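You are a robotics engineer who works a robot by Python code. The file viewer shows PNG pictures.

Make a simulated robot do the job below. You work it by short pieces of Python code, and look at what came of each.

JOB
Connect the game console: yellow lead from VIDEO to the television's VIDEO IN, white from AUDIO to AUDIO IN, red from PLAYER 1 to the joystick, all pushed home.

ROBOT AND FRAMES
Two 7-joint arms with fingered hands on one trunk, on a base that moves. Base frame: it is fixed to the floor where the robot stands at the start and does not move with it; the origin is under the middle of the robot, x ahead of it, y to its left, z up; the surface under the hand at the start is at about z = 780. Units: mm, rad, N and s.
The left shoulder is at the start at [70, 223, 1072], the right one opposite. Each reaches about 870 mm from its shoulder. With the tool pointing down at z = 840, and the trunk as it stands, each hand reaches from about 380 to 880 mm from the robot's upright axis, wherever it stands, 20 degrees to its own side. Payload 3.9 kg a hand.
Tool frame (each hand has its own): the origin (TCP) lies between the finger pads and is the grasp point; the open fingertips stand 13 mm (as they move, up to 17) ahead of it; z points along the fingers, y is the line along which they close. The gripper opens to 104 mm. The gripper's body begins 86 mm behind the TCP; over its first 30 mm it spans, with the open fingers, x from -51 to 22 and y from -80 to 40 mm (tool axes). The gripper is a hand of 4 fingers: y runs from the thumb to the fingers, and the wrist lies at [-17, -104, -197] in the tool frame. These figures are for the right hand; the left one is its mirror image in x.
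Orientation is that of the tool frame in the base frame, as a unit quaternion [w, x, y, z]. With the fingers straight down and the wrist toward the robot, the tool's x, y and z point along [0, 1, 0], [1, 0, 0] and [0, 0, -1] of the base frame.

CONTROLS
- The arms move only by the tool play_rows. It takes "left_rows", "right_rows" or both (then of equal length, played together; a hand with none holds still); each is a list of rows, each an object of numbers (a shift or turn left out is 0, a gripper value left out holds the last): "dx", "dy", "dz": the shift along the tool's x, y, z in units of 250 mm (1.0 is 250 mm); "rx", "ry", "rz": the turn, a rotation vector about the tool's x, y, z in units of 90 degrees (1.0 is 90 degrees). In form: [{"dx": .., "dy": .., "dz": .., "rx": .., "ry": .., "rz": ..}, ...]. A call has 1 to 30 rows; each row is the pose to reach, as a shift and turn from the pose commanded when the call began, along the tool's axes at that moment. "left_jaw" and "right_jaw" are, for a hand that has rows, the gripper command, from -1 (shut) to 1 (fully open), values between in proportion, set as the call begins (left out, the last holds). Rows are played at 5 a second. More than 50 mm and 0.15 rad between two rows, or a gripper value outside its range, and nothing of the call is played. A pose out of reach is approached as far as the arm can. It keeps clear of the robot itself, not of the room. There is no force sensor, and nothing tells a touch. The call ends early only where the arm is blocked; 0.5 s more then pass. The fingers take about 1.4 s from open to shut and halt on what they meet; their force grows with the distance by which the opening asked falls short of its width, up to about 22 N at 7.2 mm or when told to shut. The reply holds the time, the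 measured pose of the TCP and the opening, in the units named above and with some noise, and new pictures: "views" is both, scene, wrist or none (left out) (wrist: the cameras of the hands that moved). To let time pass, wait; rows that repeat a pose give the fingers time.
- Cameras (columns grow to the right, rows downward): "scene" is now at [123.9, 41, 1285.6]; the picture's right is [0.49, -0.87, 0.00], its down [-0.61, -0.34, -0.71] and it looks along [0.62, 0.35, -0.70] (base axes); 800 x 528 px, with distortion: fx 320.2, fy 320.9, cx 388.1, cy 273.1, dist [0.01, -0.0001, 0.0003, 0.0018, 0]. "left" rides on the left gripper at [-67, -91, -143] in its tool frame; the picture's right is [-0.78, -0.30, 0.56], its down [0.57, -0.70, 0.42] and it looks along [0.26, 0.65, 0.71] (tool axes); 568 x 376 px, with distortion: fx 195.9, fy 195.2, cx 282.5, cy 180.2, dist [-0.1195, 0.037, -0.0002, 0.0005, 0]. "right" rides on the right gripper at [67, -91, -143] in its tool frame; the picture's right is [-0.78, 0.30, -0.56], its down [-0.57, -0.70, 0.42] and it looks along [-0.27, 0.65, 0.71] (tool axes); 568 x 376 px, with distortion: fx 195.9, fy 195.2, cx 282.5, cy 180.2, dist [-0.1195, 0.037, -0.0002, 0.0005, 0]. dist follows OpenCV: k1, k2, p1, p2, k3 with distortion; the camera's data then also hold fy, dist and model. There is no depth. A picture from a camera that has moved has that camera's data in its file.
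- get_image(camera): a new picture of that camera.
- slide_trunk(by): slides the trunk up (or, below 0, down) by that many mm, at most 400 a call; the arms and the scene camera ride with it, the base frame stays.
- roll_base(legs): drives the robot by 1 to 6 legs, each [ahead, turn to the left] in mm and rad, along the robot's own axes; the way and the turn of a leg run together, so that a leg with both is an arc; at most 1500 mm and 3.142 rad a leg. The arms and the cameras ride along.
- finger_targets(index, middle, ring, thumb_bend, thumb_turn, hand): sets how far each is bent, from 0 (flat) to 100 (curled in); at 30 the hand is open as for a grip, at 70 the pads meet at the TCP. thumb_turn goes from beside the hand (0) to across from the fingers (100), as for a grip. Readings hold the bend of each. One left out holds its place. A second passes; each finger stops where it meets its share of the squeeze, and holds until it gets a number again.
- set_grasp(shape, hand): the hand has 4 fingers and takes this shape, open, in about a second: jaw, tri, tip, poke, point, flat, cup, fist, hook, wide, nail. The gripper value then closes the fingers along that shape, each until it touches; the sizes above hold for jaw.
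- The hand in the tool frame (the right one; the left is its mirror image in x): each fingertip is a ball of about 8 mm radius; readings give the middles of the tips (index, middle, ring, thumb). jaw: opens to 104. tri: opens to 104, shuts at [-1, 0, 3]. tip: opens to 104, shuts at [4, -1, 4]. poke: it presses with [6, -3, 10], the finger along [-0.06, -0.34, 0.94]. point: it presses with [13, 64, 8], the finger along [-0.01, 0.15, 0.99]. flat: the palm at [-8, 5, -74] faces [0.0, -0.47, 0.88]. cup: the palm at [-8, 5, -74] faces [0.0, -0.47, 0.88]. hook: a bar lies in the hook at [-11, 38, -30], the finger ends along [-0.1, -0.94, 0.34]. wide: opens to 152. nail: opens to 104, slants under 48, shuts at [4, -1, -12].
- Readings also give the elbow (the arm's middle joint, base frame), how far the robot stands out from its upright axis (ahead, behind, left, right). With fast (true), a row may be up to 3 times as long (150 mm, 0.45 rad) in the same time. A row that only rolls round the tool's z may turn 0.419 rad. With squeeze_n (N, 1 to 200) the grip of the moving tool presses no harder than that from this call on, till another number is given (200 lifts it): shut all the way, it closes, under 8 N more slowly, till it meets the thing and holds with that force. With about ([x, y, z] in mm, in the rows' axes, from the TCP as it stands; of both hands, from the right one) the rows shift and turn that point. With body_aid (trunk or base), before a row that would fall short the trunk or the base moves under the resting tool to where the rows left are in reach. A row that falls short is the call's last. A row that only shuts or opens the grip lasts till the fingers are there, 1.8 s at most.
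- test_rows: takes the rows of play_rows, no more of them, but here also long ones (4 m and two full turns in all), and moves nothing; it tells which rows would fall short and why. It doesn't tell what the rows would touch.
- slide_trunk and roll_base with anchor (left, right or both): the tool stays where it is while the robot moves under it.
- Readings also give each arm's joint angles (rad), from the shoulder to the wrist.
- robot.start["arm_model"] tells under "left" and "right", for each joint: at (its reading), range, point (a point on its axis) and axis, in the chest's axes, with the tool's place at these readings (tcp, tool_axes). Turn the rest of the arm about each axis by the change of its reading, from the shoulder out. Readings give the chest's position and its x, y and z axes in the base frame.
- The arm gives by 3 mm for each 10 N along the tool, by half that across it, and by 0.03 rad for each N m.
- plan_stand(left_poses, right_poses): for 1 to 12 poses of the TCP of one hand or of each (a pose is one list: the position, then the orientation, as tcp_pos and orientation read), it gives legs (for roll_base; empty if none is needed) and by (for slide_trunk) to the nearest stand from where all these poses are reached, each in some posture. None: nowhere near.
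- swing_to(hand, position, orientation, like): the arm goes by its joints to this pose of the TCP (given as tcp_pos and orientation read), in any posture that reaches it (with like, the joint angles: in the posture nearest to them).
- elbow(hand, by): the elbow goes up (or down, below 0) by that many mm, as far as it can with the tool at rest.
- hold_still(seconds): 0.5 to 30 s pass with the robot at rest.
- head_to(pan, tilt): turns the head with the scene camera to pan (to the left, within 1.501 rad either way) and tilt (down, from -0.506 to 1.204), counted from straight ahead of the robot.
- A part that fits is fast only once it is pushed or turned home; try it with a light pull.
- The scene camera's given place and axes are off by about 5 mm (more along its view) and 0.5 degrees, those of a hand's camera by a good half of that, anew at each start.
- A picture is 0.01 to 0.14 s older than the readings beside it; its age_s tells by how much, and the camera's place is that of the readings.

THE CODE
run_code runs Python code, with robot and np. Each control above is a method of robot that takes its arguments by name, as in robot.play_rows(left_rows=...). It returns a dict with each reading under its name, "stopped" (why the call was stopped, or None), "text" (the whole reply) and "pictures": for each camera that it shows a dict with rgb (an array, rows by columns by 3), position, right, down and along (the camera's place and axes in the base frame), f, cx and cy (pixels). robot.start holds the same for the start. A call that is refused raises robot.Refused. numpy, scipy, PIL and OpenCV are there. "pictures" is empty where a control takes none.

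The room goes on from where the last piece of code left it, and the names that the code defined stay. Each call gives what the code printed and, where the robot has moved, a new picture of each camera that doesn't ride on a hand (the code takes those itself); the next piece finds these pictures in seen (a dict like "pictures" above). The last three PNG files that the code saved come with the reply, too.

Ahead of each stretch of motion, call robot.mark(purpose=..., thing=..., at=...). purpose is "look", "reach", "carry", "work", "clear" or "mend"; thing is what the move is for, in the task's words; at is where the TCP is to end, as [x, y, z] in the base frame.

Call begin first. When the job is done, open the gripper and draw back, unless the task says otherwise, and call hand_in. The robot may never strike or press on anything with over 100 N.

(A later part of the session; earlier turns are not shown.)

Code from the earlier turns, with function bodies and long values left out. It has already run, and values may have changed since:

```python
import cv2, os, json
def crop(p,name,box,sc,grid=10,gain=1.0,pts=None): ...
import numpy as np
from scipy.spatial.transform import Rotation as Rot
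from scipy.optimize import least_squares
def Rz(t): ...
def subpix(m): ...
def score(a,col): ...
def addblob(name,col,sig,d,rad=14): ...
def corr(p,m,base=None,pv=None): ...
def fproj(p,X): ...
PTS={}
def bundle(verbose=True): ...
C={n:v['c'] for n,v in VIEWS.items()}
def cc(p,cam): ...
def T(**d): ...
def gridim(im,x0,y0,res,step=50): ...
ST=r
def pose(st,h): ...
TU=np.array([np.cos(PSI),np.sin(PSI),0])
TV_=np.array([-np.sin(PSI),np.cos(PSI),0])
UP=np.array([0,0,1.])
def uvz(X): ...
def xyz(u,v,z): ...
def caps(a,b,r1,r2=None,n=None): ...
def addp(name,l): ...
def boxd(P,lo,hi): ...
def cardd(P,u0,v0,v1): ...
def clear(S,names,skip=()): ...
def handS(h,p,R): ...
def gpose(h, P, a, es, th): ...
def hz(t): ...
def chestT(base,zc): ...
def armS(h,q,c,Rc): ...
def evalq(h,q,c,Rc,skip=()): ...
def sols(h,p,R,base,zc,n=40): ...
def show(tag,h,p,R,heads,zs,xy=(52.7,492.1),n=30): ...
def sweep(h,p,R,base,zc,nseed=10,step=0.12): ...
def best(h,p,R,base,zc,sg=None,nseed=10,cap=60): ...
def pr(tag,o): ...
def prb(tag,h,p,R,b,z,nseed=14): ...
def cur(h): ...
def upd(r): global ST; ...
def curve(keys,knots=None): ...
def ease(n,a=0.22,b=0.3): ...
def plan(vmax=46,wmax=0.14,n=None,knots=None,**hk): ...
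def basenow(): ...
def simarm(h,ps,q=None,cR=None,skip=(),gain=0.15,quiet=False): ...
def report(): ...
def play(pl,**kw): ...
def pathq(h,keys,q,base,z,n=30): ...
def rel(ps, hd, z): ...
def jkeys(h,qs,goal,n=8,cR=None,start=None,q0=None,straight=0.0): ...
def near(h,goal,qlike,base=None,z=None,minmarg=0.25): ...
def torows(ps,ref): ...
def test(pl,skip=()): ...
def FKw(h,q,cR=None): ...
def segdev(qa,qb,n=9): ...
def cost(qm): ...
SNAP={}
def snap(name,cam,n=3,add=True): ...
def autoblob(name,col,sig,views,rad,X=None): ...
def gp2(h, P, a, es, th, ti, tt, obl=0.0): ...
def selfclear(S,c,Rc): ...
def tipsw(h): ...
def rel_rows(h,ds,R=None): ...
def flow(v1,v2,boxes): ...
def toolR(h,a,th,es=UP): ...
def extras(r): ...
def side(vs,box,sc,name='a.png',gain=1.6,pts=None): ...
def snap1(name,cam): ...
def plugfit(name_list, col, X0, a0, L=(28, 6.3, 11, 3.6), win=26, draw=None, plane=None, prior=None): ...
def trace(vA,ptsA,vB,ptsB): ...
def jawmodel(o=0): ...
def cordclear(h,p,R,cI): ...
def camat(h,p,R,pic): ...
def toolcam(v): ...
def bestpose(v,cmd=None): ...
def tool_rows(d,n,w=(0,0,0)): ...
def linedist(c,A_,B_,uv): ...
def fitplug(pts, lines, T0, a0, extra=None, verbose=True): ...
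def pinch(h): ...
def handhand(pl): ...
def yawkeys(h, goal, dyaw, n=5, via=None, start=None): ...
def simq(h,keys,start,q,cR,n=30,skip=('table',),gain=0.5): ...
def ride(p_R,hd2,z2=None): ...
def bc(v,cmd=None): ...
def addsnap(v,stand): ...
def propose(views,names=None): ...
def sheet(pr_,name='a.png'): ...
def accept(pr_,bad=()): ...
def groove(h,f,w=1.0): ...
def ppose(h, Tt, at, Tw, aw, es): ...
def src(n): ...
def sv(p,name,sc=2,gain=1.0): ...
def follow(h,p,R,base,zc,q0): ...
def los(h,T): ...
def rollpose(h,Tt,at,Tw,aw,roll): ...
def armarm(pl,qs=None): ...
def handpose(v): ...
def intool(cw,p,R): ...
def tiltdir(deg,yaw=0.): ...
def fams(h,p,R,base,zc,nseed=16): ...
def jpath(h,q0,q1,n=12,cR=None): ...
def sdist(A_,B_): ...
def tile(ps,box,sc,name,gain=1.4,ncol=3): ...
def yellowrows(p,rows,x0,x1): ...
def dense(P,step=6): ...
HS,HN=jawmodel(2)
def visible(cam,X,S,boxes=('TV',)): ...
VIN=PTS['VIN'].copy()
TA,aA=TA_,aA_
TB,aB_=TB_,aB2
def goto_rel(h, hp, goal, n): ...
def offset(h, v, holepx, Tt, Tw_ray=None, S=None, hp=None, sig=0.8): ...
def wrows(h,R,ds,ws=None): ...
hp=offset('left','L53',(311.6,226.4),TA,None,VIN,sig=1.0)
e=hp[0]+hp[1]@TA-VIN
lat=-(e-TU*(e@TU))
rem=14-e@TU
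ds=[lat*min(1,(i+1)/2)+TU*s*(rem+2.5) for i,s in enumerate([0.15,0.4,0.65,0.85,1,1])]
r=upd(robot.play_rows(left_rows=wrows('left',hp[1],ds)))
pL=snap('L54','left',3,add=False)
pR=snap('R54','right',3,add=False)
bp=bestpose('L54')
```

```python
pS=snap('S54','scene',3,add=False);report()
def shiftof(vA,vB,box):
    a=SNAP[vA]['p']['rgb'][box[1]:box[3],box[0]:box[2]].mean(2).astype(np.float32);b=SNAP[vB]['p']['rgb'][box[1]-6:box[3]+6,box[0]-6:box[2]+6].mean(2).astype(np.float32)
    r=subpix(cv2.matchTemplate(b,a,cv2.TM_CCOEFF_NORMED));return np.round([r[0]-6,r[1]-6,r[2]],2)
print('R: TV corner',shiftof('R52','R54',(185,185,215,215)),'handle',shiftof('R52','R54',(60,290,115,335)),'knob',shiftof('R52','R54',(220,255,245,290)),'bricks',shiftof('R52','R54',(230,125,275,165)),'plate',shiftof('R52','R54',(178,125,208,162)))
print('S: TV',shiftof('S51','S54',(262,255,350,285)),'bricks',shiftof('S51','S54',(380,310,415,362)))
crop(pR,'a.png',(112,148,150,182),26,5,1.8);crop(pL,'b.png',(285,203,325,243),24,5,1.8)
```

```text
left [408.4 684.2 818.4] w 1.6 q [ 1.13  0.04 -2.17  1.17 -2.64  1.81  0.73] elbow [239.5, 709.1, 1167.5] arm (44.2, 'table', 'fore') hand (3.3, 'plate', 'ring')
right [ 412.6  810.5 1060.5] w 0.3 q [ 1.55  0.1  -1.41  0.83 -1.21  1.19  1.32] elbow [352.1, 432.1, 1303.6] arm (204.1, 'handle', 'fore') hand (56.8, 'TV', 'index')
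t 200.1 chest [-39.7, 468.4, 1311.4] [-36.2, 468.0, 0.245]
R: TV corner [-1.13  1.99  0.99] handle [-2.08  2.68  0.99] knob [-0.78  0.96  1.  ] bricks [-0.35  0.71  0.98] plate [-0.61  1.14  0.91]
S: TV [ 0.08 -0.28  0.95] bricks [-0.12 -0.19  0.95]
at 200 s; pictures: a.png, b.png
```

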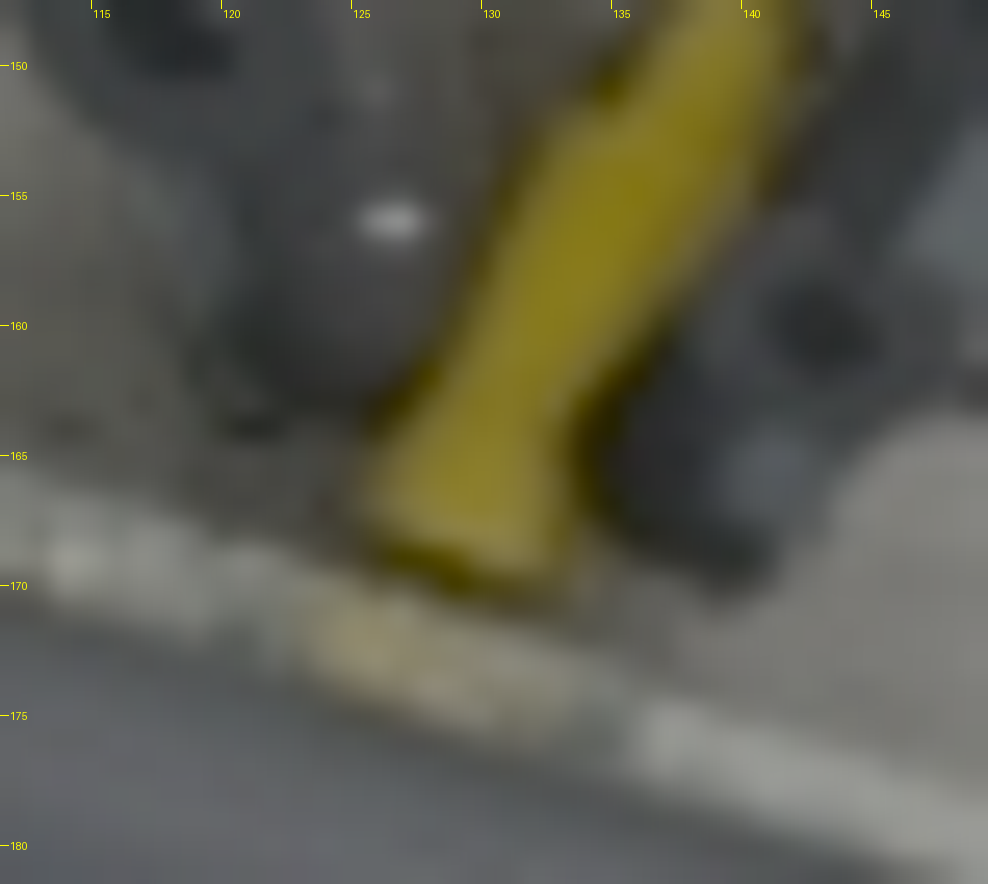

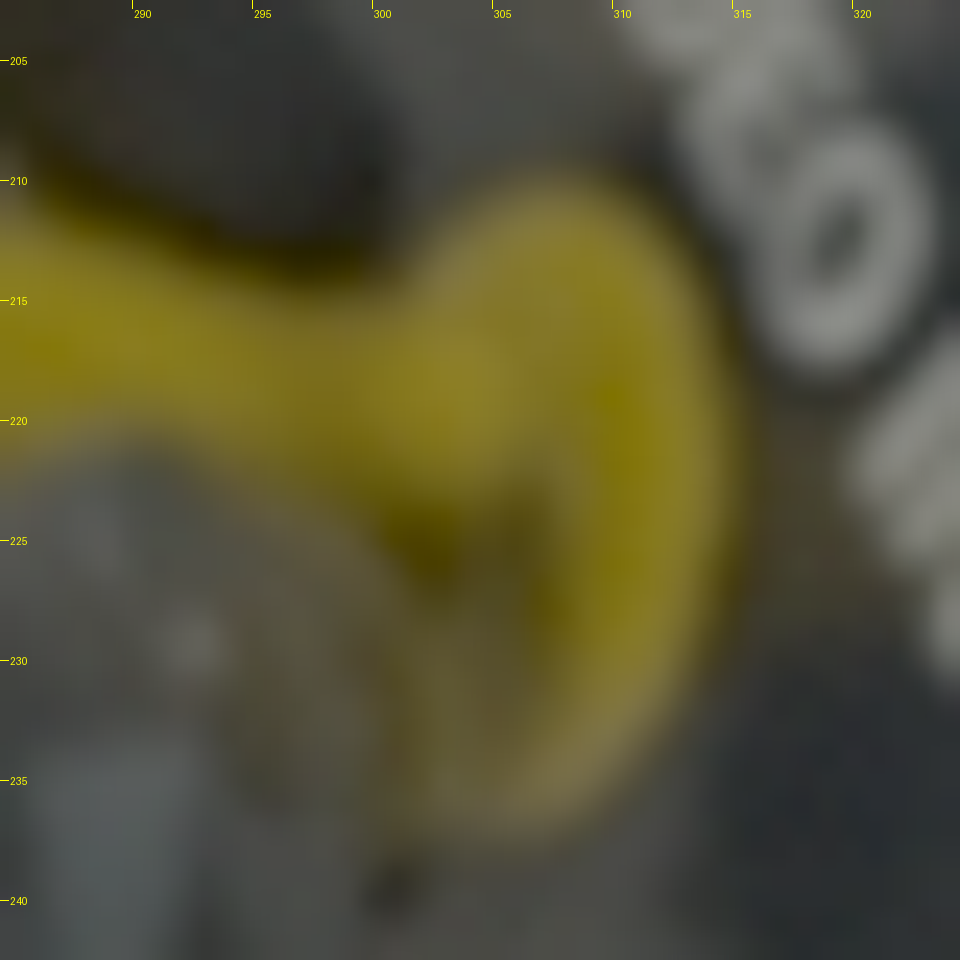

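```python
R_=bestpose('L54')[1];lat=0.5*TV_
r=upd(robot.play_rows(left_rows=wrows('left',R_,[0*TU,lat+1*TU,lat+2.5*TU,lat+4*TU,lat+4*TU]),left_jaw=-1,squeeze_n=18));print(r['stopped'],ST['left_fingertips']);report()
pL=snap('L55','left',3,add=False);pR=snap('R55','right',3,add=False)
bp=bestpose('L55');print(uvz(bp[0]+bp[1]@TA-VIN),uvz(bp[1]@aA))
side(['L54','L55'],(280,200,330,245),14,'a.png',1.8);side(['R54','R55'],(110,135,160,185),14,'b.png',1.8)
```

```text
None [[-6.9, 8.0, 5.1], [11.4, 5.6, 3.9], [30.2, 2.6, -0.3], [0.8, -12.8, 3.0]]
left [411.9 684.7 818.6] w 1.1 q [ 1.13  0.04 -2.17  1.16 -2.64  1.8   0.72] elbow [240.8, 708.3, 1165.0] arm (43.9, 'table', 'fore') hand (2.6, 'TV', 'thumb')
right [ 413.1  810.2 1060.4] w 0.3 q [ 1.55  0.1  -1.41  0.83 -1.21  1.19  1.33] elbow [352.0, 425.8, 1305.5] arm (203.8, 'handle', 'fore') hand (56.4, 'TV', 'index')
t 201.3 chest [-39.4, 468.3, 1311.4] [-36.1, 468.0, 0.245]
[13.44 -0.86  0.3 ] [ 1.    0.01 -0.08]
at 201 s; pictures: scene, a.png, b.png
```

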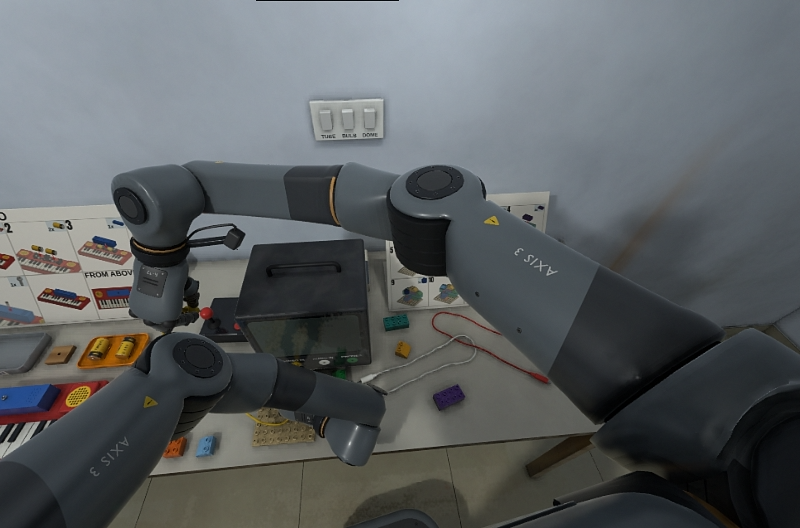

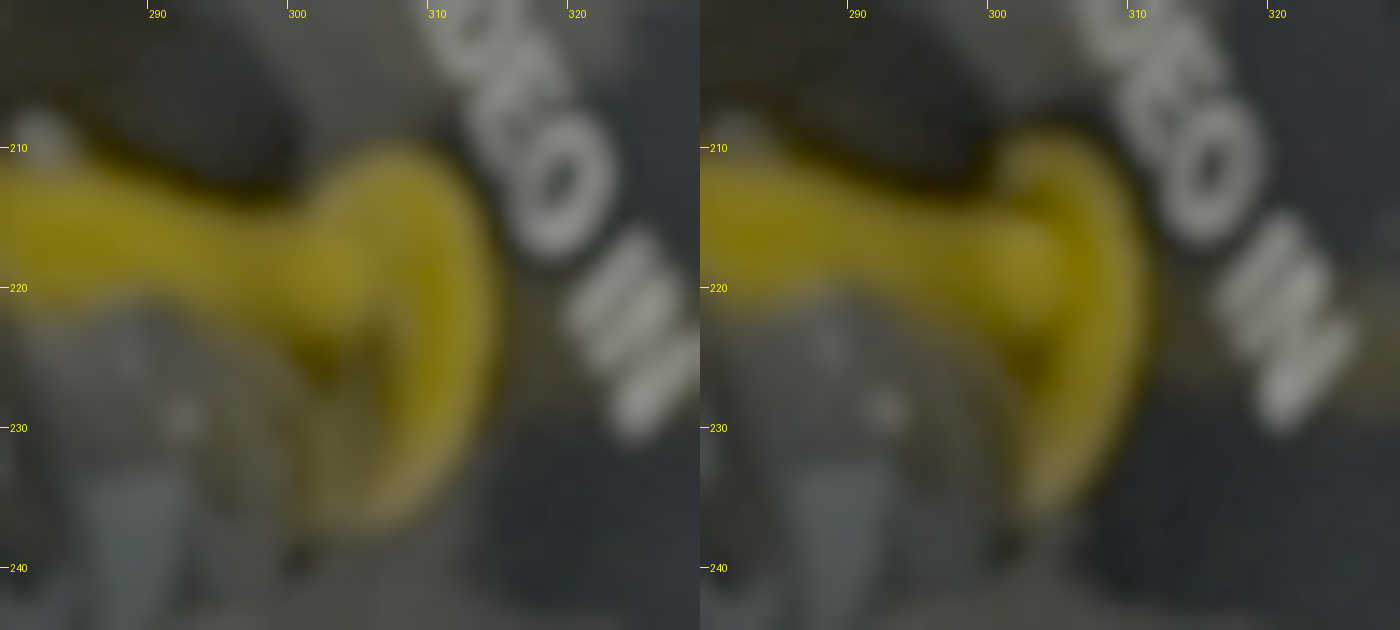

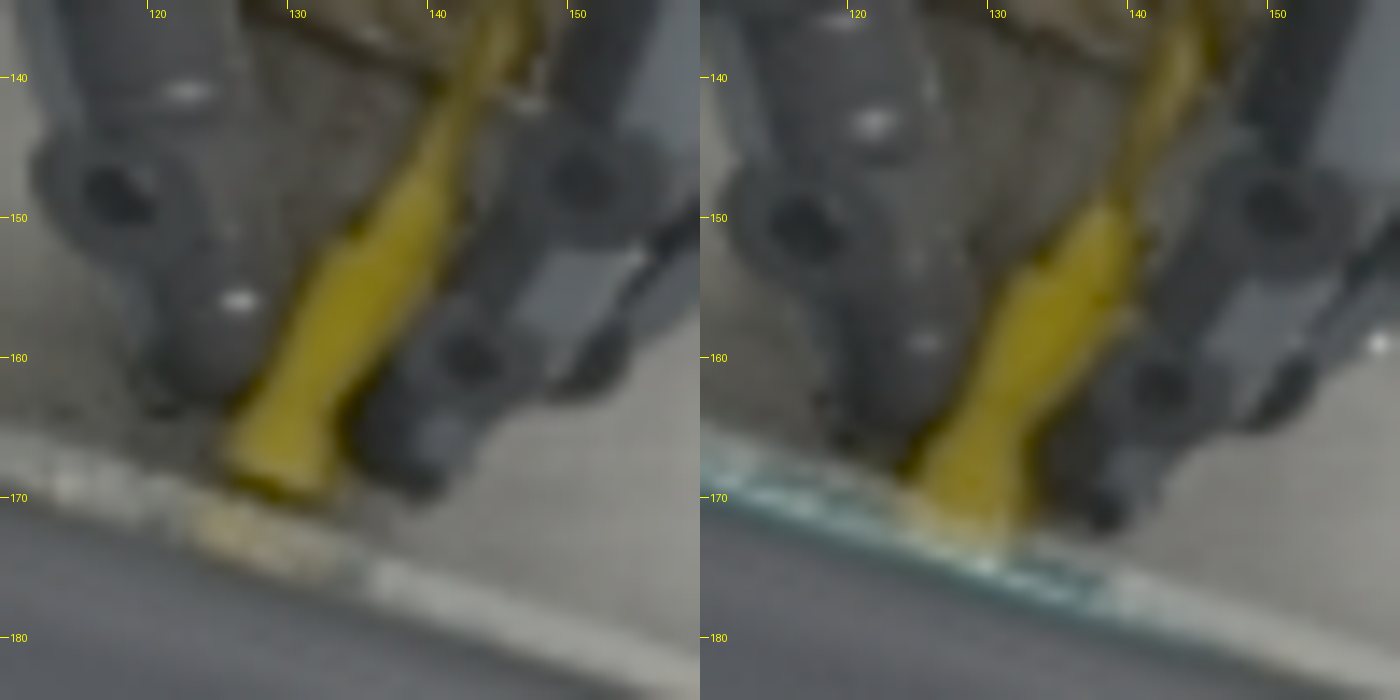

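```python
r=upd(robot.play_rows(left_rows=wrows('left',R_,[1*TU,2*TU,2*TU])));print(r['stopped'],ST['left_fingertips'],ST['chest position'])
pL=snap('L56','left',3,add=False);bp=bestpose('L56');print(uvz(bp[0]+bp[1]@TA-VIN))
r=upd(robot.play_rows(left_rows=wrows('left',R_,[-2*TU,-4.5*TU,-6.5*TU])));print(r['stopped'],ST['left_fingertips'],ST['chest position'])
pL=snap('L57','left',3,add=False);bp=bestpose('L57');print(uvz(bp[0]+bp[1]@TA-VIN))
side(['L55','L56','L57'],(285,200,330,245),11,'a.png',1.8)
```

```text
None [[-6.9, 8.0, 5.1], [11.4, 5.6, 3.9], [30.2, 2.6, -0.3], [0.8, -12.8, 3.0]] [-39.8, 468.2, 1311.5]
[13.72 -0.73  0.17]
None [[-6.9, 8.0, 5.1], [11.4, 5.6, 3.9], [30.2, 2.6, -0.3], [0.8, -12.8, 3.0]] [-37.0, 468.7, 1311.6]
[13.27 -1.    0.3 ]
at 203 s; pictures: scene, a.png
```

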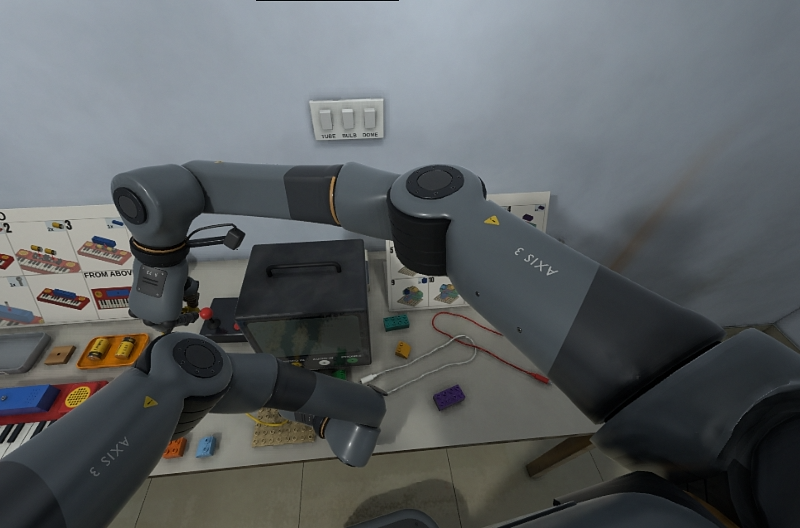

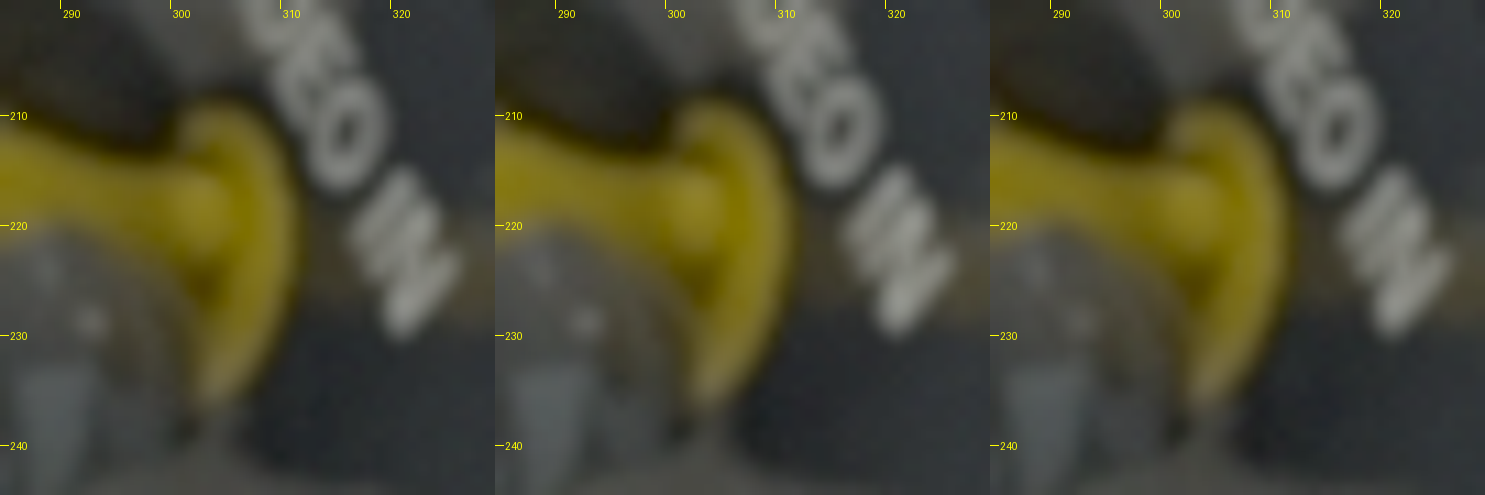

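```python
r=upd(robot.play_rows(left_rows=wrows('left',R_,[-2.5*TU,-4.5*TU,-6.5*TU,-7.5*TU]),left_jaw=-1,squeeze_n=3));print(r['stopped'],ST['left_fingertips'],ST['chest position'])
pL=snap('L58','left',3,add=False);pR=snap('R58','right',3,add=False);bp=bestpose('L58');print(uvz(bp[0]+bp[1]@TA-VIN))
side(['L57','L58'],(280,200,330,245),14,'a.png',1.8);side(['R55','R58'],(110,135,160,185),14,'b.png',1.8)
```

```text
None [[-6.9, 8.0, 5.1], [11.2, 6.7, 3.5], [30.2, 2.6, -0.3], [-1.4, -16.0, 4.2]] [-35.9, 469.1, 1311.5]
[10.77  0.87  0.64]
at 204 s; pictures: scene, a.png, b.png
```

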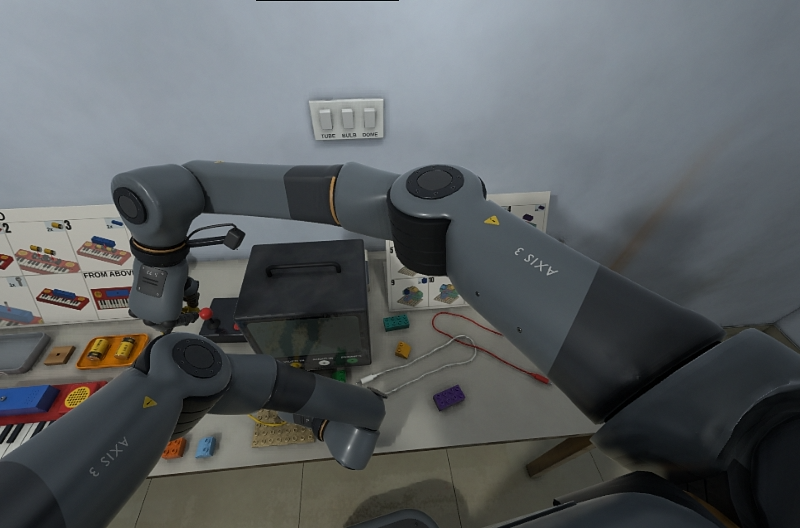

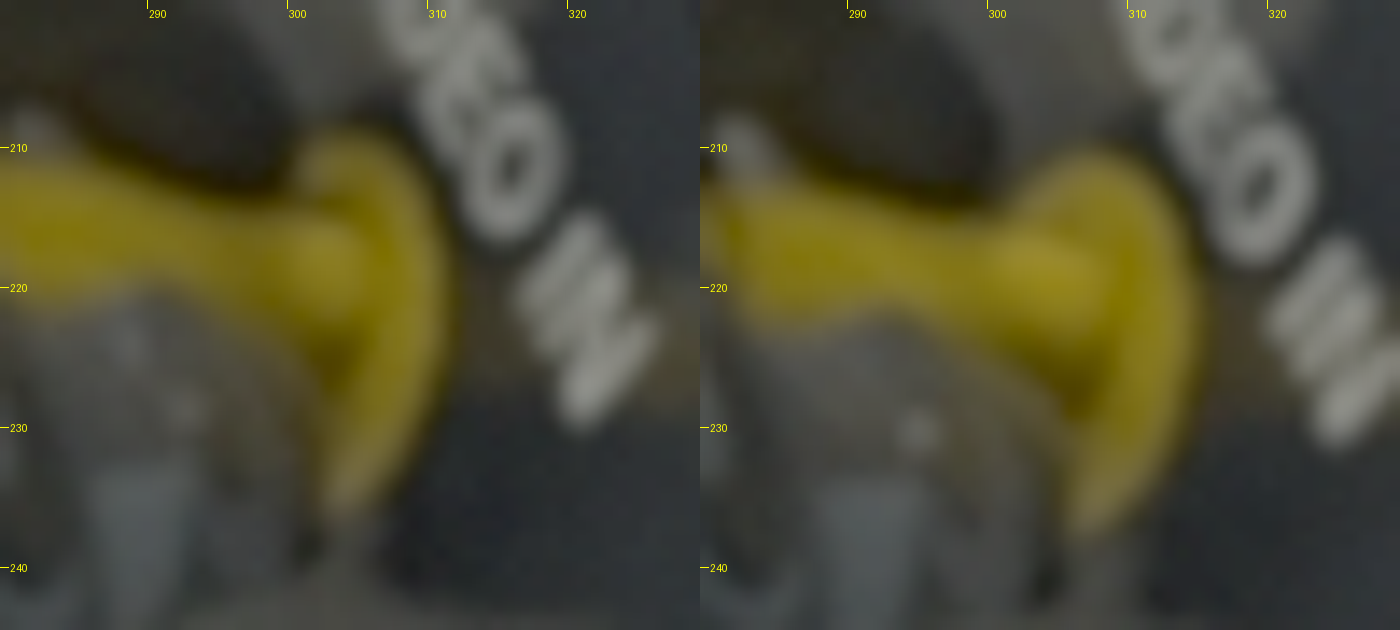

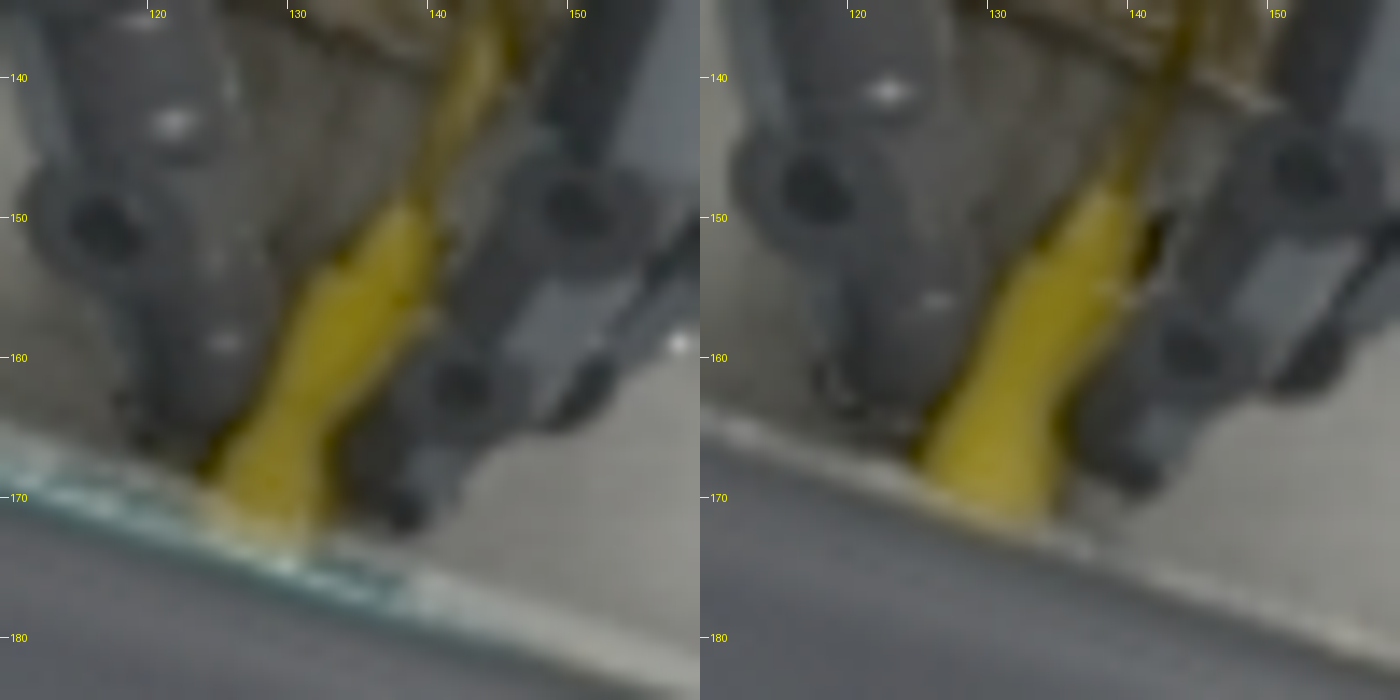

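```python
SOCK={k:PTS[k].copy() for k in('V','A','P1','J')};print({k:uvz(v).round(1) for k,v in SOCK.items()})
qC=[0.6,1.4,-1.8,1.0,-1.2,1.2,-1.6];qRn=np.array(ST['right_joint angles'])
for yaw in (-20,-5,10,25,40):
    g=ppose('right',TB,aB_,SOCK['V']-14*UP,-UP,hz(np.radians(yaw)));W=g[0]+g[1]@[-17,-104,-197]
    print('yaw',yaw,clear(handS('right',*g),HN,('cons',)),'wrist',uvz(W).round())
    for bs in ((40,560,0.8),(60,600,1.1),(60,650,1.4),(90,650,0.9)):
        for zc in (1230,1310):
            o=follow('right',*g,bs,zc,qC) or follow('right',*g,bs,zc,[1.2,0.8,-1.5,0.6,-1.2,1.3,-1.0])
            if o: pr(f'   {bs} {zc}',o[:1])
```

```text
{'V': array([745.7, 623.2, 820.3]), 'A': array([745.8, 683.7, 820.9]), 'P1': array([745.5, 503.1, 821.9]), 'J': array([652.1, 798.5, 819.9])}
yaw -20 (-18.5, 'wall', 'cam') wrist [ 803.  749. 1015.]
   (40, 560, 0.8) 1230 (7.0, 'TV', 'fore') 143.9 0.03 6 [ 1.12  0.51 -0.84  0.14 -2.39  1.98 -0.78] [ 496.  614. 1152.]
   (60, 600, 1.1) 1230 (20.5, 'wall', 'fore') 211.3 0.39 6 [ 1.25  1.32 -2.14  1.05 -1.13  1.61 -0.47] [ 585.  611. 1245.]
   (60, 600, 1.1) 1310 (20.5, 'wall', 'fore') 200.5 0.46 6 [ 1.02  1.12 -2.06  0.79 -1.08  1.55 -0.53] [ 574.  636. 1257.]
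   (60, 650, 1.4) 1230 (20.5, 'wall', 'fore') 234.9 0.59 6 [ 0.81  1.81 -1.97  1.28 -1.11  1.42 -0.56] [ 579.  672. 1283.]
   (60, 650, 1.4) 1310 (20.5, 'wall', 'fore') 235.1 0.68 6 [ 0.58  1.57 -1.86  1.06 -1.02  1.33 -0.59] [ 583.  698. 1297.]
   (90, 650, 0.9) 1230 (20.5, 'wall', 'fore') 200.4 0.39 3 [ 1.36  1.19 -2.18  1.16 -1.17  1.6  -0.4 ] [ 607.  602. 1252.]
   (90, 650, 0.9) 1310 (20.5, 'wall', 'fore') 191.3 0.46 6 [ 1.12  1.02 -2.04  0.91 -1.2   1.55 -0.44] [ 599.  622. 1263.]
yaw -5 (7.1, 'wall', 'cam') wrist [ 769.  760. 1015.]
   (40, 560, 0.8) 1230 (10.6, 'TV', 'fore') 156.5 0.09 3 [ 1.42  0.61 -2.48  0.57 -0.93  1.66 -0.78] [ 513.  608. 1205.]
   (60, 600, 1.1) 1230 (29.5, 'TV', 'fore') 211.3 0.42 3 [ 1.3   1.34 -2.14  1.19 -1.32  1.56 -0.54] [ 585.  609. 1258.]
   (60, 600, 1.1) 1310 (30.3, 'TV', 'fore') 202.8 0.49 3 [ 1.09  1.16 -2.07  0.95 -1.28  1.47 -0.58] [ 577.  636. 1275.]
   (60, 650, 1.4) 1230 (32.3, 'TV', 'fore') 234.0 0.63 6 [ 0.82  1.85 -1.91  1.41 -1.34  1.37 -0.6 ] [ 576.  666. 1292.]
   (60, 650, 1.4) 1310 (35.6, 'TV', 'fore') 235.8 0.74 3 [ 0.61  1.61 -1.83  1.2  -1.27  1.26 -0.6 ] [ 583.  696. 1310.]
   (90, 650, 0.9) 1230 (32.4, 'TV', 'fore') 199.8 0.39 3 [ 1.41  1.2  -2.18  1.28 -1.35  1.56 -0.47] [ 607.  603. 1262.]
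   (90, 650, 0.9) 1310 (33.4, 'TV', 'fore') 191.7 0.45 3 [ 1.2   1.03 -2.11  1.06 -1.35  1.47 -0.5 ] [ 601.  628. 1280.]
yaw 10 (15.8, 'TV', 'wrist') wrist [ 733.  761. 1015.]
   (40, 560, 0.8) 1230 (-6.9, 'TV', 'fore') 165.6 0.4 6 [ 1.42  0.74 -2.17  0.8  -1.38  1.61 -0.79] [ 526.  585. 1222.]
   (40, 560, 0.8) 1310 (-9.1, 'TV', 'fore') 143.2 0.4 4 [ 1.21  0.53 -2.16  0.43 -1.36  1.55 -0.89] [ 495.  608. 1222.]
   (60, 600, 1.1) 1230 (6.7, 'TV', 'fore') 201.8 0.06 3 [ 1.56  1.27 -2.51  1.33 -1.32  1.36 -0.62] [ 577.  638. 1292.]
   (60, 600, 1.1) 1310 (9.6, 'TV', 'fore') 195.4 0.06 3 [ 1.34  1.07 -2.51  1.12 -1.19  1.23 -0.64] [ 570.  674. 1310.]
   (60, 650, 1.4) 1230 (8.2, 'TV', 'fore') 232.8 0.67 2 [ 0.81  1.9  -1.85  1.55 -1.57  1.32 -0.63] [ 573.  657. 1302.]
   (60, 650, 1.4) 1310 (12.7, 'TV', 'fore') 236.3 0.78 3 [ 0.62  1.65 -1.79  1.35 -1.52  1.2  -0.6 ] [ 583.  691. 1321.]
   (90, 650, 0.9) 1230 (9.2, 'TV', 'fore') 188.8 0.08 3 [ 1.62  1.11 -2.48  1.42 -1.36  1.37 -0.55] [ 599.  635. 1296.]
   (90, 650, 0.9) 1310 (12.0, 'TV', 'fore') 182.9 0.08 3 [ 1.42  0.93 -2.49  1.2  -1.27  1.25 -0.56] [ 595.  669. 1315.]
yaw 25 (-15.4, 'TV', 'wrist') wrist [ 697.  753. 1015.]
   (40, 560, 0.8) 1230 (-15.0, 'TV', 'fore') 158.5 0.04 3 [ 1.62  0.68 -2.52  1.02 -1.24  1.35 -0.86] [ 516.  608. 1268.]
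   (40, 560, 0.8) 1310 (-14.3, 'TV', 'fore') 150.2 0.05 3 [ 1.39  0.54 -2.52  0.75 -1.2   1.3  -0.89] [ 503.  621. 1271.]
   (60, 600, 1.1) 1230 (-13.3, 'TV', 'fore') 216.0 0.52 6 [ 1.31  1.45 -2.04  1.49 -1.76  1.49 -0.66] [ 585.  584. 1271.]
   (60, 600, 1.1) 1310 (-13.0, 'TV', 'fore') 210.4 0.61 6 [ 1.07  1.27 -1.92  1.28 -1.78  1.39 -0.64] [ 583.  611. 1292.]
   (60, 650, 1.4) 1230 (-13.0, 'TV', 'fore') 231.1 0.62 2 [ 0.83  1.94 -1.85  1.7  -1.79  1.26 -0.66] [ 569.  648. 1312.]
   (60, 650, 1.4) 1310 (-13.0, 'TV', 'fore') 237.3 0.84 6 [ 0.55  1.7  -1.68  1.49 -1.78  1.17 -0.59] [ 583.  681. 1329.]
   (90, 650, 0.9) 1230 (-13.0, 'TV', 'fore') 204.9 0.49 6 [ 1.4   1.29 -2.07  1.57 -1.79  1.52 -0.6 ] [ 606.  580. 1271.]
   (90, 650, 0.9) 1310 (-13.0, 'TV', 'fore') 199.2 0.57 6 [ 1.17  1.13 -1.96  1.36 -1.84  1.44 -0.58] [ 605.  603. 1289.]
yaw 40 (-38.2, 'TV', 'wrist') wrist [ 665.  736. 1015.]
   (40, 560, 0.8) 1230 (-35.8, 'TV', 'fore') 179.6 0.52 6 [ 1.43  0.93 -1.99  1.23 -1.86  1.49 -0.89] [ 542.  541. 1246.]
   (40, 560, 0.8) 1310 (-35.8, 'TV', 'fore') 168.4 0.6 6 [ 1.24  0.77 -1.93  0.99 -1.92  1.41 -0.9 ] [ 529.  561. 1262.]
   (60, 600, 1.1) 1230 (-35.8, 'TV', 'fore') 219.6 0.56 6 [ 1.28  1.52 -1.98  1.65 -1.98  1.45 -0.73] [ 584.  565. 1276.]
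   (60, 600, 1.1) 1310 (-35.8, 'TV', 'fore') 214.5 0.65 6 [ 1.05  1.33 -1.88  1.44 -2.01  1.35 -0.68] [ 585.  595. 1299.]
   (60, 650, 1.4) 1230 (-35.7, 'TV', 'fore') 228.9 0.57 2 [ 0.71  1.99 -1.74  1.83 -2.    1.19 -0.68] [ 564.  639. 1322.]
   (60, 650, 1.4) 1310 (-35.8, 'TV', 'fore') 237.3 0.83 2 [ 0.56  1.73 -1.7   1.63 -2.02  1.11 -0.58] [ 582.  676. 1339.]
   (90, 650, 0.9) 1230 (-35.8, 'TV', 'fore') 209.2 0.52 6 [ 1.38  1.36 -2.02  1.72 -2.01  1.49 -0.68] [ 605.  560. 1274.]
   (90, 650, 0.9) 1310 (-35.8, 'TV', 'fore') 203.7 0.59 6 [ 1.15  1.19 -1.92  1.52 -2.08  1.41 -0.64] [ 606.  585. 1294.]
at 204 s; pictures: none, as the robot has not moved
```

```python
c,Rc=basenow();hd=np.arctan2(Rc[1,0],Rc[0,0]);BS=(c[0],c[1],hd)
def arc(bs,L,ph,s=1.):
    x,y,h0=bs;t=ph*s
    if abs(t)<1e-6: return (x+L*s*np.cos(h0),y+L*s*np.sin(h0),h0)
    r_=L/ph;return (x+r_*(np.sin(h0+t)-np.sin(h0)),y-r_*(np.cos(h0+t)-np.cos(h0)),h0+t)
def Rdown(yaw): y=hz(yaw);z=-UP;return np.array([np.cross(y,z),y,z]).T
print(hz(0),hz(1.57))
B2=arc(BS,145,0.92);print(B2)
gV=ppose('right',TB,aB_,SOCK['V']-14*UP,-UP,hz(np.radians(1)));print(clear(handS('right',*gV),HN,('cons',)));pr('V',follow('right',*gV,B2,c[2],[1.09,1.16,-2.07,.95,-1.28,1.47,-.58])[:1])
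pL_,RL_=cur('left');qL=np.array(ST['left_joint angles'])
for yw in (0.3,0.6,0.9):
  for P_ in (xyz(330,640,930),xyz(350,680,950)):
    Rk=Rot.from_rotvec(np.cross(UP,hz(yw))*-0.35).as_matrix()@Rdown(yw)
    o=follow('left',P_,Rk,BS,c[2],[1.4,0.2,-2.2,1.7,-2.5,1.6,-0.3]);print(yw,uvz(P_),Rk[:,2].round(2),selfclear(handS('left',P_,Rk),c,Rc),end=' ');pr('',o[:1])
```

```text
[1.   0.08 0.  ] [-0.08  1.    0.  ]
(np.float64(70.62037408393076), np.float64(559.8560435891576), np.float64(1.165657747228918))
(19.4, 'wall', 'cam')
V (20.6, 'TV', 'fore') 204.2 0.54 6 [ 1.07  1.17 -2.02  0.99 -1.35  1.47 -0.56] [ 586.  624. 1276.]
0.3 [330. 640. 930.] [ 0.32  0.13 -0.94] 3.9  (250.8, 'TV', 'fore') 5.8 0.23 4 [ 1.83  0.16 -2.33  2.28 -2.53  1.63 -0.16] [ 287.  695. 1370.]
0.3 [350. 680. 950.] [ 0.32  0.13 -0.94] 29.0  (250.3, 'TV', 'fore') 30.7 0.15 4 [ 1.89  0.35 -2.4   2.37 -2.66  1.56 -0.22] [ 278.  744. 1402.]
0.6 [330. 640. 930.] [ 0.27  0.21 -0.94] 12.6  (238.0, 'TV', 'fore') 14.5 0.33 6 [ 1.77  0.2  -2.22  2.16 -2.28  1.68 -0.15] [ 289.  708. 1358.]
0.6 [350. 680. 950.] [ 0.27  0.21 -0.94] 37.8  (236.4, 'TV', 'fore') 39.6 0.27 4 [ 1.86  0.34 -2.29  2.24 -2.34  1.59 -0.17] [ 281.  739. 1395.]
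0.9 [330. 640. 930.] [ 0.19  0.28 -0.94] 35.1  (219.1, 'TV', 'fore') 37.1 0.37 6 [ 1.8   0.15 -2.19  2.   -1.99  1.63 -0.08] [ 288.  693. 1361.]
0.9 [350. 680. 950.] [ 0.19  0.28 -0.94] 60.7  (211.3, 'TV', 'fore') 62.6 0.34 6 [ 1.78  0.38 -2.18  2.1  -2.12  1.67 -0.18] [ 281.  757. 1377.]
at 204 s; pictures: none, as the robot has not moved
```

```python
HS,HN=jawmodel(7)
pL_,RL_=cur('left');pR,RR=cur('right')
ksL=[(pL_+[0,0,22]-6*TU,RL_),(pL_+[0,0,58]-28*TU-6*TV_,RL_),(xyz(368,635,925),RL_)]
gR1=(xyz(512,795,995),Rz(0.75)@RR)
pl=plan(left=ksL,right=[gR1],vmax=30);ok=test(pl);armarm(pl)
qR1=simarm('right',pl['right'],quiet=True);qL1=simarm('left',pl['left'],quiet=True)
legs=[(0,0.5),(165,0.42)];bs=BS;q=qR1
for L_,ph in legs:
    for s in np.linspace(0,1,9)[1:]:
        b=arc(bs,L_,ph,s);cR_=chestT(b,c[2]);q=simarm('right',[gR1],q,cR_,quiet=True);e=evalq('right',q,*cR_)
        M=cR_[1]@Rc.T;gl=(cR_[0]+M@(ksL[-1][0]-c),M@RL_);SL=np.vstack([armS('left',qL1,*cR_)[0][3:],handS('left',*gl)]);SR=np.vstack([armS('right',q,*cR_)[0][3:],handS('right',*gR1)])
        print(np.round(b,2),'R',q.round(2),e['marg'],e['self'],e['arm'],'L',uvz(gl[0]).round(),clear(handS('left',*gl),HN),round(sdist(SL,SR)))
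    bs=b
B2=bs;qR2=q
```

```text
left 7 rows hand (8.0, 'TV', 'thumb', 0) arm (55.1, 'table', 'fore', 0) marg (0.04, 6, 5) self 64.9 q [ 1.52 -0.06 -2.29  1.68 -2.13  1.95  1.12] elbow [ 279.  661. 1263.]
right ik fail row 4
right ik fail row 5
right ik fail row 6
right 7 rows hand (20.7, 'TV', 'index', 6) arm (143.9, 'handle', 'fore', 6) marg (0.03, 5, 4) self 66.9 q [ 1.23 -0.37  0.09  0.46 -2.83  1.72  0.27] elbow [ 284.  484. 1225.]
right hand would fall short: row 5, 6, 7 (row 5: the arm is stretched; short by 17.0 mm and 0.157 rad; no clear posture reaches the last pose from here; it does with the base 100.0 mm ahead and 0.0 to the left; it does with the tool turned by [0.262, -0.419, -0.157] rad about the base axes; with body_aid the robot looks for a place from which the rows are in reach)
left fingertips at the last pose, as now bent (base frame): [[322.0, 670.0, 929.0], [314.0, 669.0, 913.0], [303.0, 663.0, 897.0], [324.0, 646.0, 921.0]]
right fingertips at the last pose, as now bent (base frame): [[447.0, 827.0, 987.0], [437.0, 840.0, 992.0], [436.0, 857.0, 1006.0], [458.0, 841.0, 999.0]]
arm-arm (-3, 6)
[-35.9  469.1    0.31] R [ 1.26 -0.33  0.13  0.39 -2.83  1.7   0.26] 0.03 74.3 (141.5, 'handle', 'fore') L [357. 658. 925.] (102.5, 'plate', 'ring') 15
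[-35.9  469.1    0.37] R [ 1.41 -0.23  0.23  0.13 -2.83  1.59  0.23] 0.03 89.9 (138.2, 'handle', 'fore') L [345. 680. 925.] (102.5, 'plate', 'ring') 47
[-35.9  469.1    0.43] R [ 1.19 -0.19  0.07  0.48 -2.76  1.75  0.29] 0.11 84.2 (130.4, 'handle', 'fore') L [331. 701. 925.] (102.7, 'plate', 'ring') 66
[-35.9 469.1   0.5] R [ 1.07 -0.12 -0.01  0.66 -2.68  1.82  0.35] 0.18 81.6 (125.3, 'handle', 'fore') L [316. 721. 925.] (105.0, 'plate', 'ring') 89
[-35.9  469.1    0.56] R [ 0.98 -0.05 -0.07  0.79 -2.61  1.86  0.39] 0.15 81.8 (119.4, 'handle', 'fore') L [300. 740. 925.] (111.6, 'plate', 'ring') 112
[-35.9  469.1    0.62] R [ 0.91  0.04 -0.1   0.9  -2.54  1.89  0.44] 0.12 84.4 (110.6, 'TV', 'fore') L [282. 758. 925.] (114.8, 'table', 'ring') 136
[-35.9  469.1    0.68] R [ 0.85  0.12 -0.13  0.99 -2.46  1.9   0.48] 0.11 89.3 (100.0, 'TV', 'fore') L [264. 775. 925.] (119.5, 'table', 'ring') 159
[-35.9  469.1    0.75] R [ 0.79  0.21 -0.15  1.08 -2.39  1.91  0.53] 0.1 96.0 (89.4, 'TV', 'fore') L [244. 791. 925.] (127.2, 'table', 'ring') 182
[-21.12 483.48   0.8 ] R [ 0.68  0.3  -0.17  1.25 -2.31  1.93  0.61] 0.07 99.9 (65.1, 'TV', 'upper') L [243. 817. 925.] (127.9, 'table', 'ring') 198
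[ -7.12 498.62   0.85] R [ 0.58  0.38 -0.18  1.4  -2.23  1.94  0.68] 0.07 107.5 (45.2, 'TV', 'upper') L [240. 842. 925.] (129.3, 'table', 'ring') 207
[  6.07 514.48   0.9 ] R [ 0.48  0.47 -0.17  1.54 -2.15  1.93  0.75] 0.07 118.7 (31.7, 'TV', 'upper') L [236. 868. 925.] (131.4, 'table', 'ring') 199
[ 18.41 531.     0.96] R [ 0.37  0.57 -0.15  1.67 -2.07  1.91  0.81] 0.09 132.9 (26.5, 'TV', 'upper') L [231. 893. 925.] (134.2, 'table', 'ring') 189
[ 29.86 548.15   1.01] R [ 0.26  0.66 -0.12  1.79 -2.    1.88  0.86] 0.13 149.7 (30.0, 'TV', 'upper') L [224. 917. 925.] (137.9, 'table', 'ring') 184
[ 40.4  565.88   1.06] R [ 0.13  0.75 -0.07  1.9  -1.92  1.83  0.91] 0.18 168.1 (39.4, 'TV', 'upper') L [216. 942. 925.] (140.3, 'table', 'thumb') 183
[ 50.   584.13   1.11] R [-0.02  0.84 -0.01  2.   -1.85  1.77  0.93] 0.24 184.5 (52.3, 'handle', 'fore') L [207. 966. 925.] (143.4, 'table', 'thumb') 186
[ 58.62 602.87   1.17] R [-0.19  0.92  0.09  2.09 -1.79  1.7   0.94] 0.31 196.4 (64.2, 'handle', 'fore') L [197. 989. 925.] (147.3, 'table', 'thumb') 193
at 204 s; pictures: scene
```

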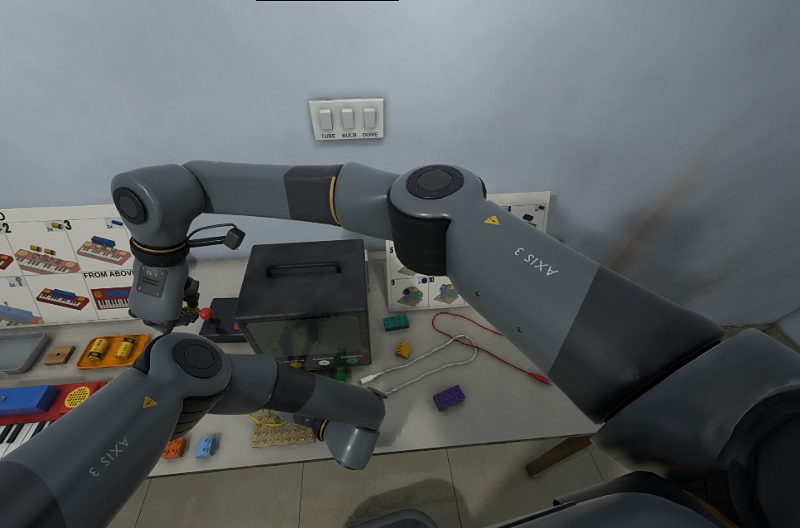

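```python
pl=plan(left=ksL,vmax=30);ok=test(pl);armarm(pl);qL1=simarm('left',pl['left'],quiet=True);gR1=cur('right')
for gain in (0,0.15):
  bs=BS;q=np.array(ST['right_joint angles'])
  for L_,ph in legs:
    for s in np.linspace(0,1,9)[1:]:
        b=arc(bs,L_,ph,s);cR_=chestT(b,c[2]);q=simarm('right',[gR1],q,cR_,gain=gain,quiet=True);e=evalq('right',q,*cR_)
        M=cR_[1]@Rc.T;gl=(cR_[0]+M@(ksL[-1][0]-c),M@RL_);SL=np.vstack([armS('left',qL1,*cR_)[0][3:],handS('left',*gl)]);SR=np.vstack([armS('right',q,*cR_)[0][3:],handS('right',*gR1)])
        if s in(.25,.5,.75,1): print(np.round(b,2),'R',q.round(2),e['marg'],e['self'],e['arm'],e['elbow'],'L',round(sdist(SL,SR)))
    bs=b
  if gain==0: qR2=q
B2=bs
```

```text
left 7 rows hand (8.0, 'TV', 'thumb', 0) arm (55.1, 'table', 'fore', 0) marg (0.04, 6, 5) self 64.9 q [ 1.52 -0.06 -2.29  1.68 -2.13  1.95  1.12] elbow [ 279.  661. 1263.]
['every row is in reach']
arm-arm (24, 6)
[-35.9  469.1    0.37] R [ 1.5   0.33 -1.42  1.04 -1.24  1.14  1.43] 0.73 126.9 (201.0, 'handle', 'fore') [ 391.  419. 1309.] L 68
[-35.9 469.1   0.5] R [ 1.46  0.53 -1.42  1.21 -1.26  1.11  1.52] 0.9 145.0 (201.0, 'handle', 'fore') [ 421.  418. 1315.] L 106
[-35.9  469.1    0.62] R [ 1.42  0.74 -1.42  1.37 -1.28  1.07  1.59] 0.93 162.9 (201.0, 'handle', 'fore') [ 445.  419. 1321.] L 139
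[-35.9  469.1    0.75] R [ 1.37  0.94 -1.42  1.51 -1.29  1.04  1.65] 0.97 180.0 (201.0, 'handle', 'fore') [ 464.  421. 1328.] L 170
[ -7.12 498.62   0.85] R [ 1.32  1.2  -1.42  1.79 -1.33  0.97  1.78] 0.72 198.8 (201.0, 'handle', 'fore') [ 506.  431. 1344.] L 159
[ 18.41 531.     0.96] R [ 1.27  1.46 -1.43  2.04 -1.37  0.91  1.87] 0.47 214.4 (201.0, 'handle', 'fore') [ 535.  444. 1364.] L 155
[ 40.4  565.88   1.06] R [ 1.21  1.74 -1.45  2.27 -1.39  0.82  1.91] 0.24 188.9 (201.0, 'handle', 'fore') [ 547.  456. 1389.] L 154
[ 58.62 602.87   1.17] R [ 1.14  2.08 -1.5   2.48 -1.37  0.72  1.85] 0.03 157.3 (201.0, 'handle', 'fore') [ 535.  466. 1422.] L 170
[-35.9  469.1    0.37] R [ 1.51  0.33 -1.42  1.04 -1.23  1.14  1.43] 0.73 126.9 (201.0, 'handle', 'fore') [ 391.  419. 1310.] L 68
[-35.9 469.1   0.5] R [ 1.47  0.53 -1.43  1.21 -1.26  1.1   1.52] 0.9 145.0 (201.0, 'handle', 'fore') [ 421.  418. 1316.] L 106
[-35.9  469.1    0.62] R [ 1.42  0.74 -1.43  1.37 -1.27  1.07  1.59] 0.94 162.9 (201.0, 'handle', 'fore') [ 445.  419. 1322.] L 139
[-35.9  469.1    0.75] R [ 1.38  0.94 -1.43  1.51 -1.28  1.03  1.64] 0.97 179.9 (201.0, 'handle', 'fore') [ 464.  421. 1330.] L 170
[ -7.12 498.62   0.85] R [ 1.33  1.2  -1.43  1.79 -1.33  0.97  1.77] 0.72 198.7 (201.0, 'handle', 'fore') [ 506.  431. 1346.] L 159
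[ 18.41 531.     0.96] R [ 1.28  1.46 -1.44  2.04 -1.37  0.9   1.87] 0.47 214.2 (201.0, 'handle', 'fore') [ 535.  444. 1365.] L 155
[ 40.4  565.88   1.06] R [ 1.21  1.74 -1.45  2.27 -1.39  0.82  1.91] 0.24 188.9 (201.0, 'handle', 'fore') [ 547.  456. 1389.] L 154
[ 58.62 602.87   1.17] R [ 1.13  2.08 -1.5   2.48 -1.37  0.72  1.85] 0.03 157.3 (201.0, 'handle', 'fore') [ 535.  466. 1422.] L 170
at 204 s; pictures: scene
```

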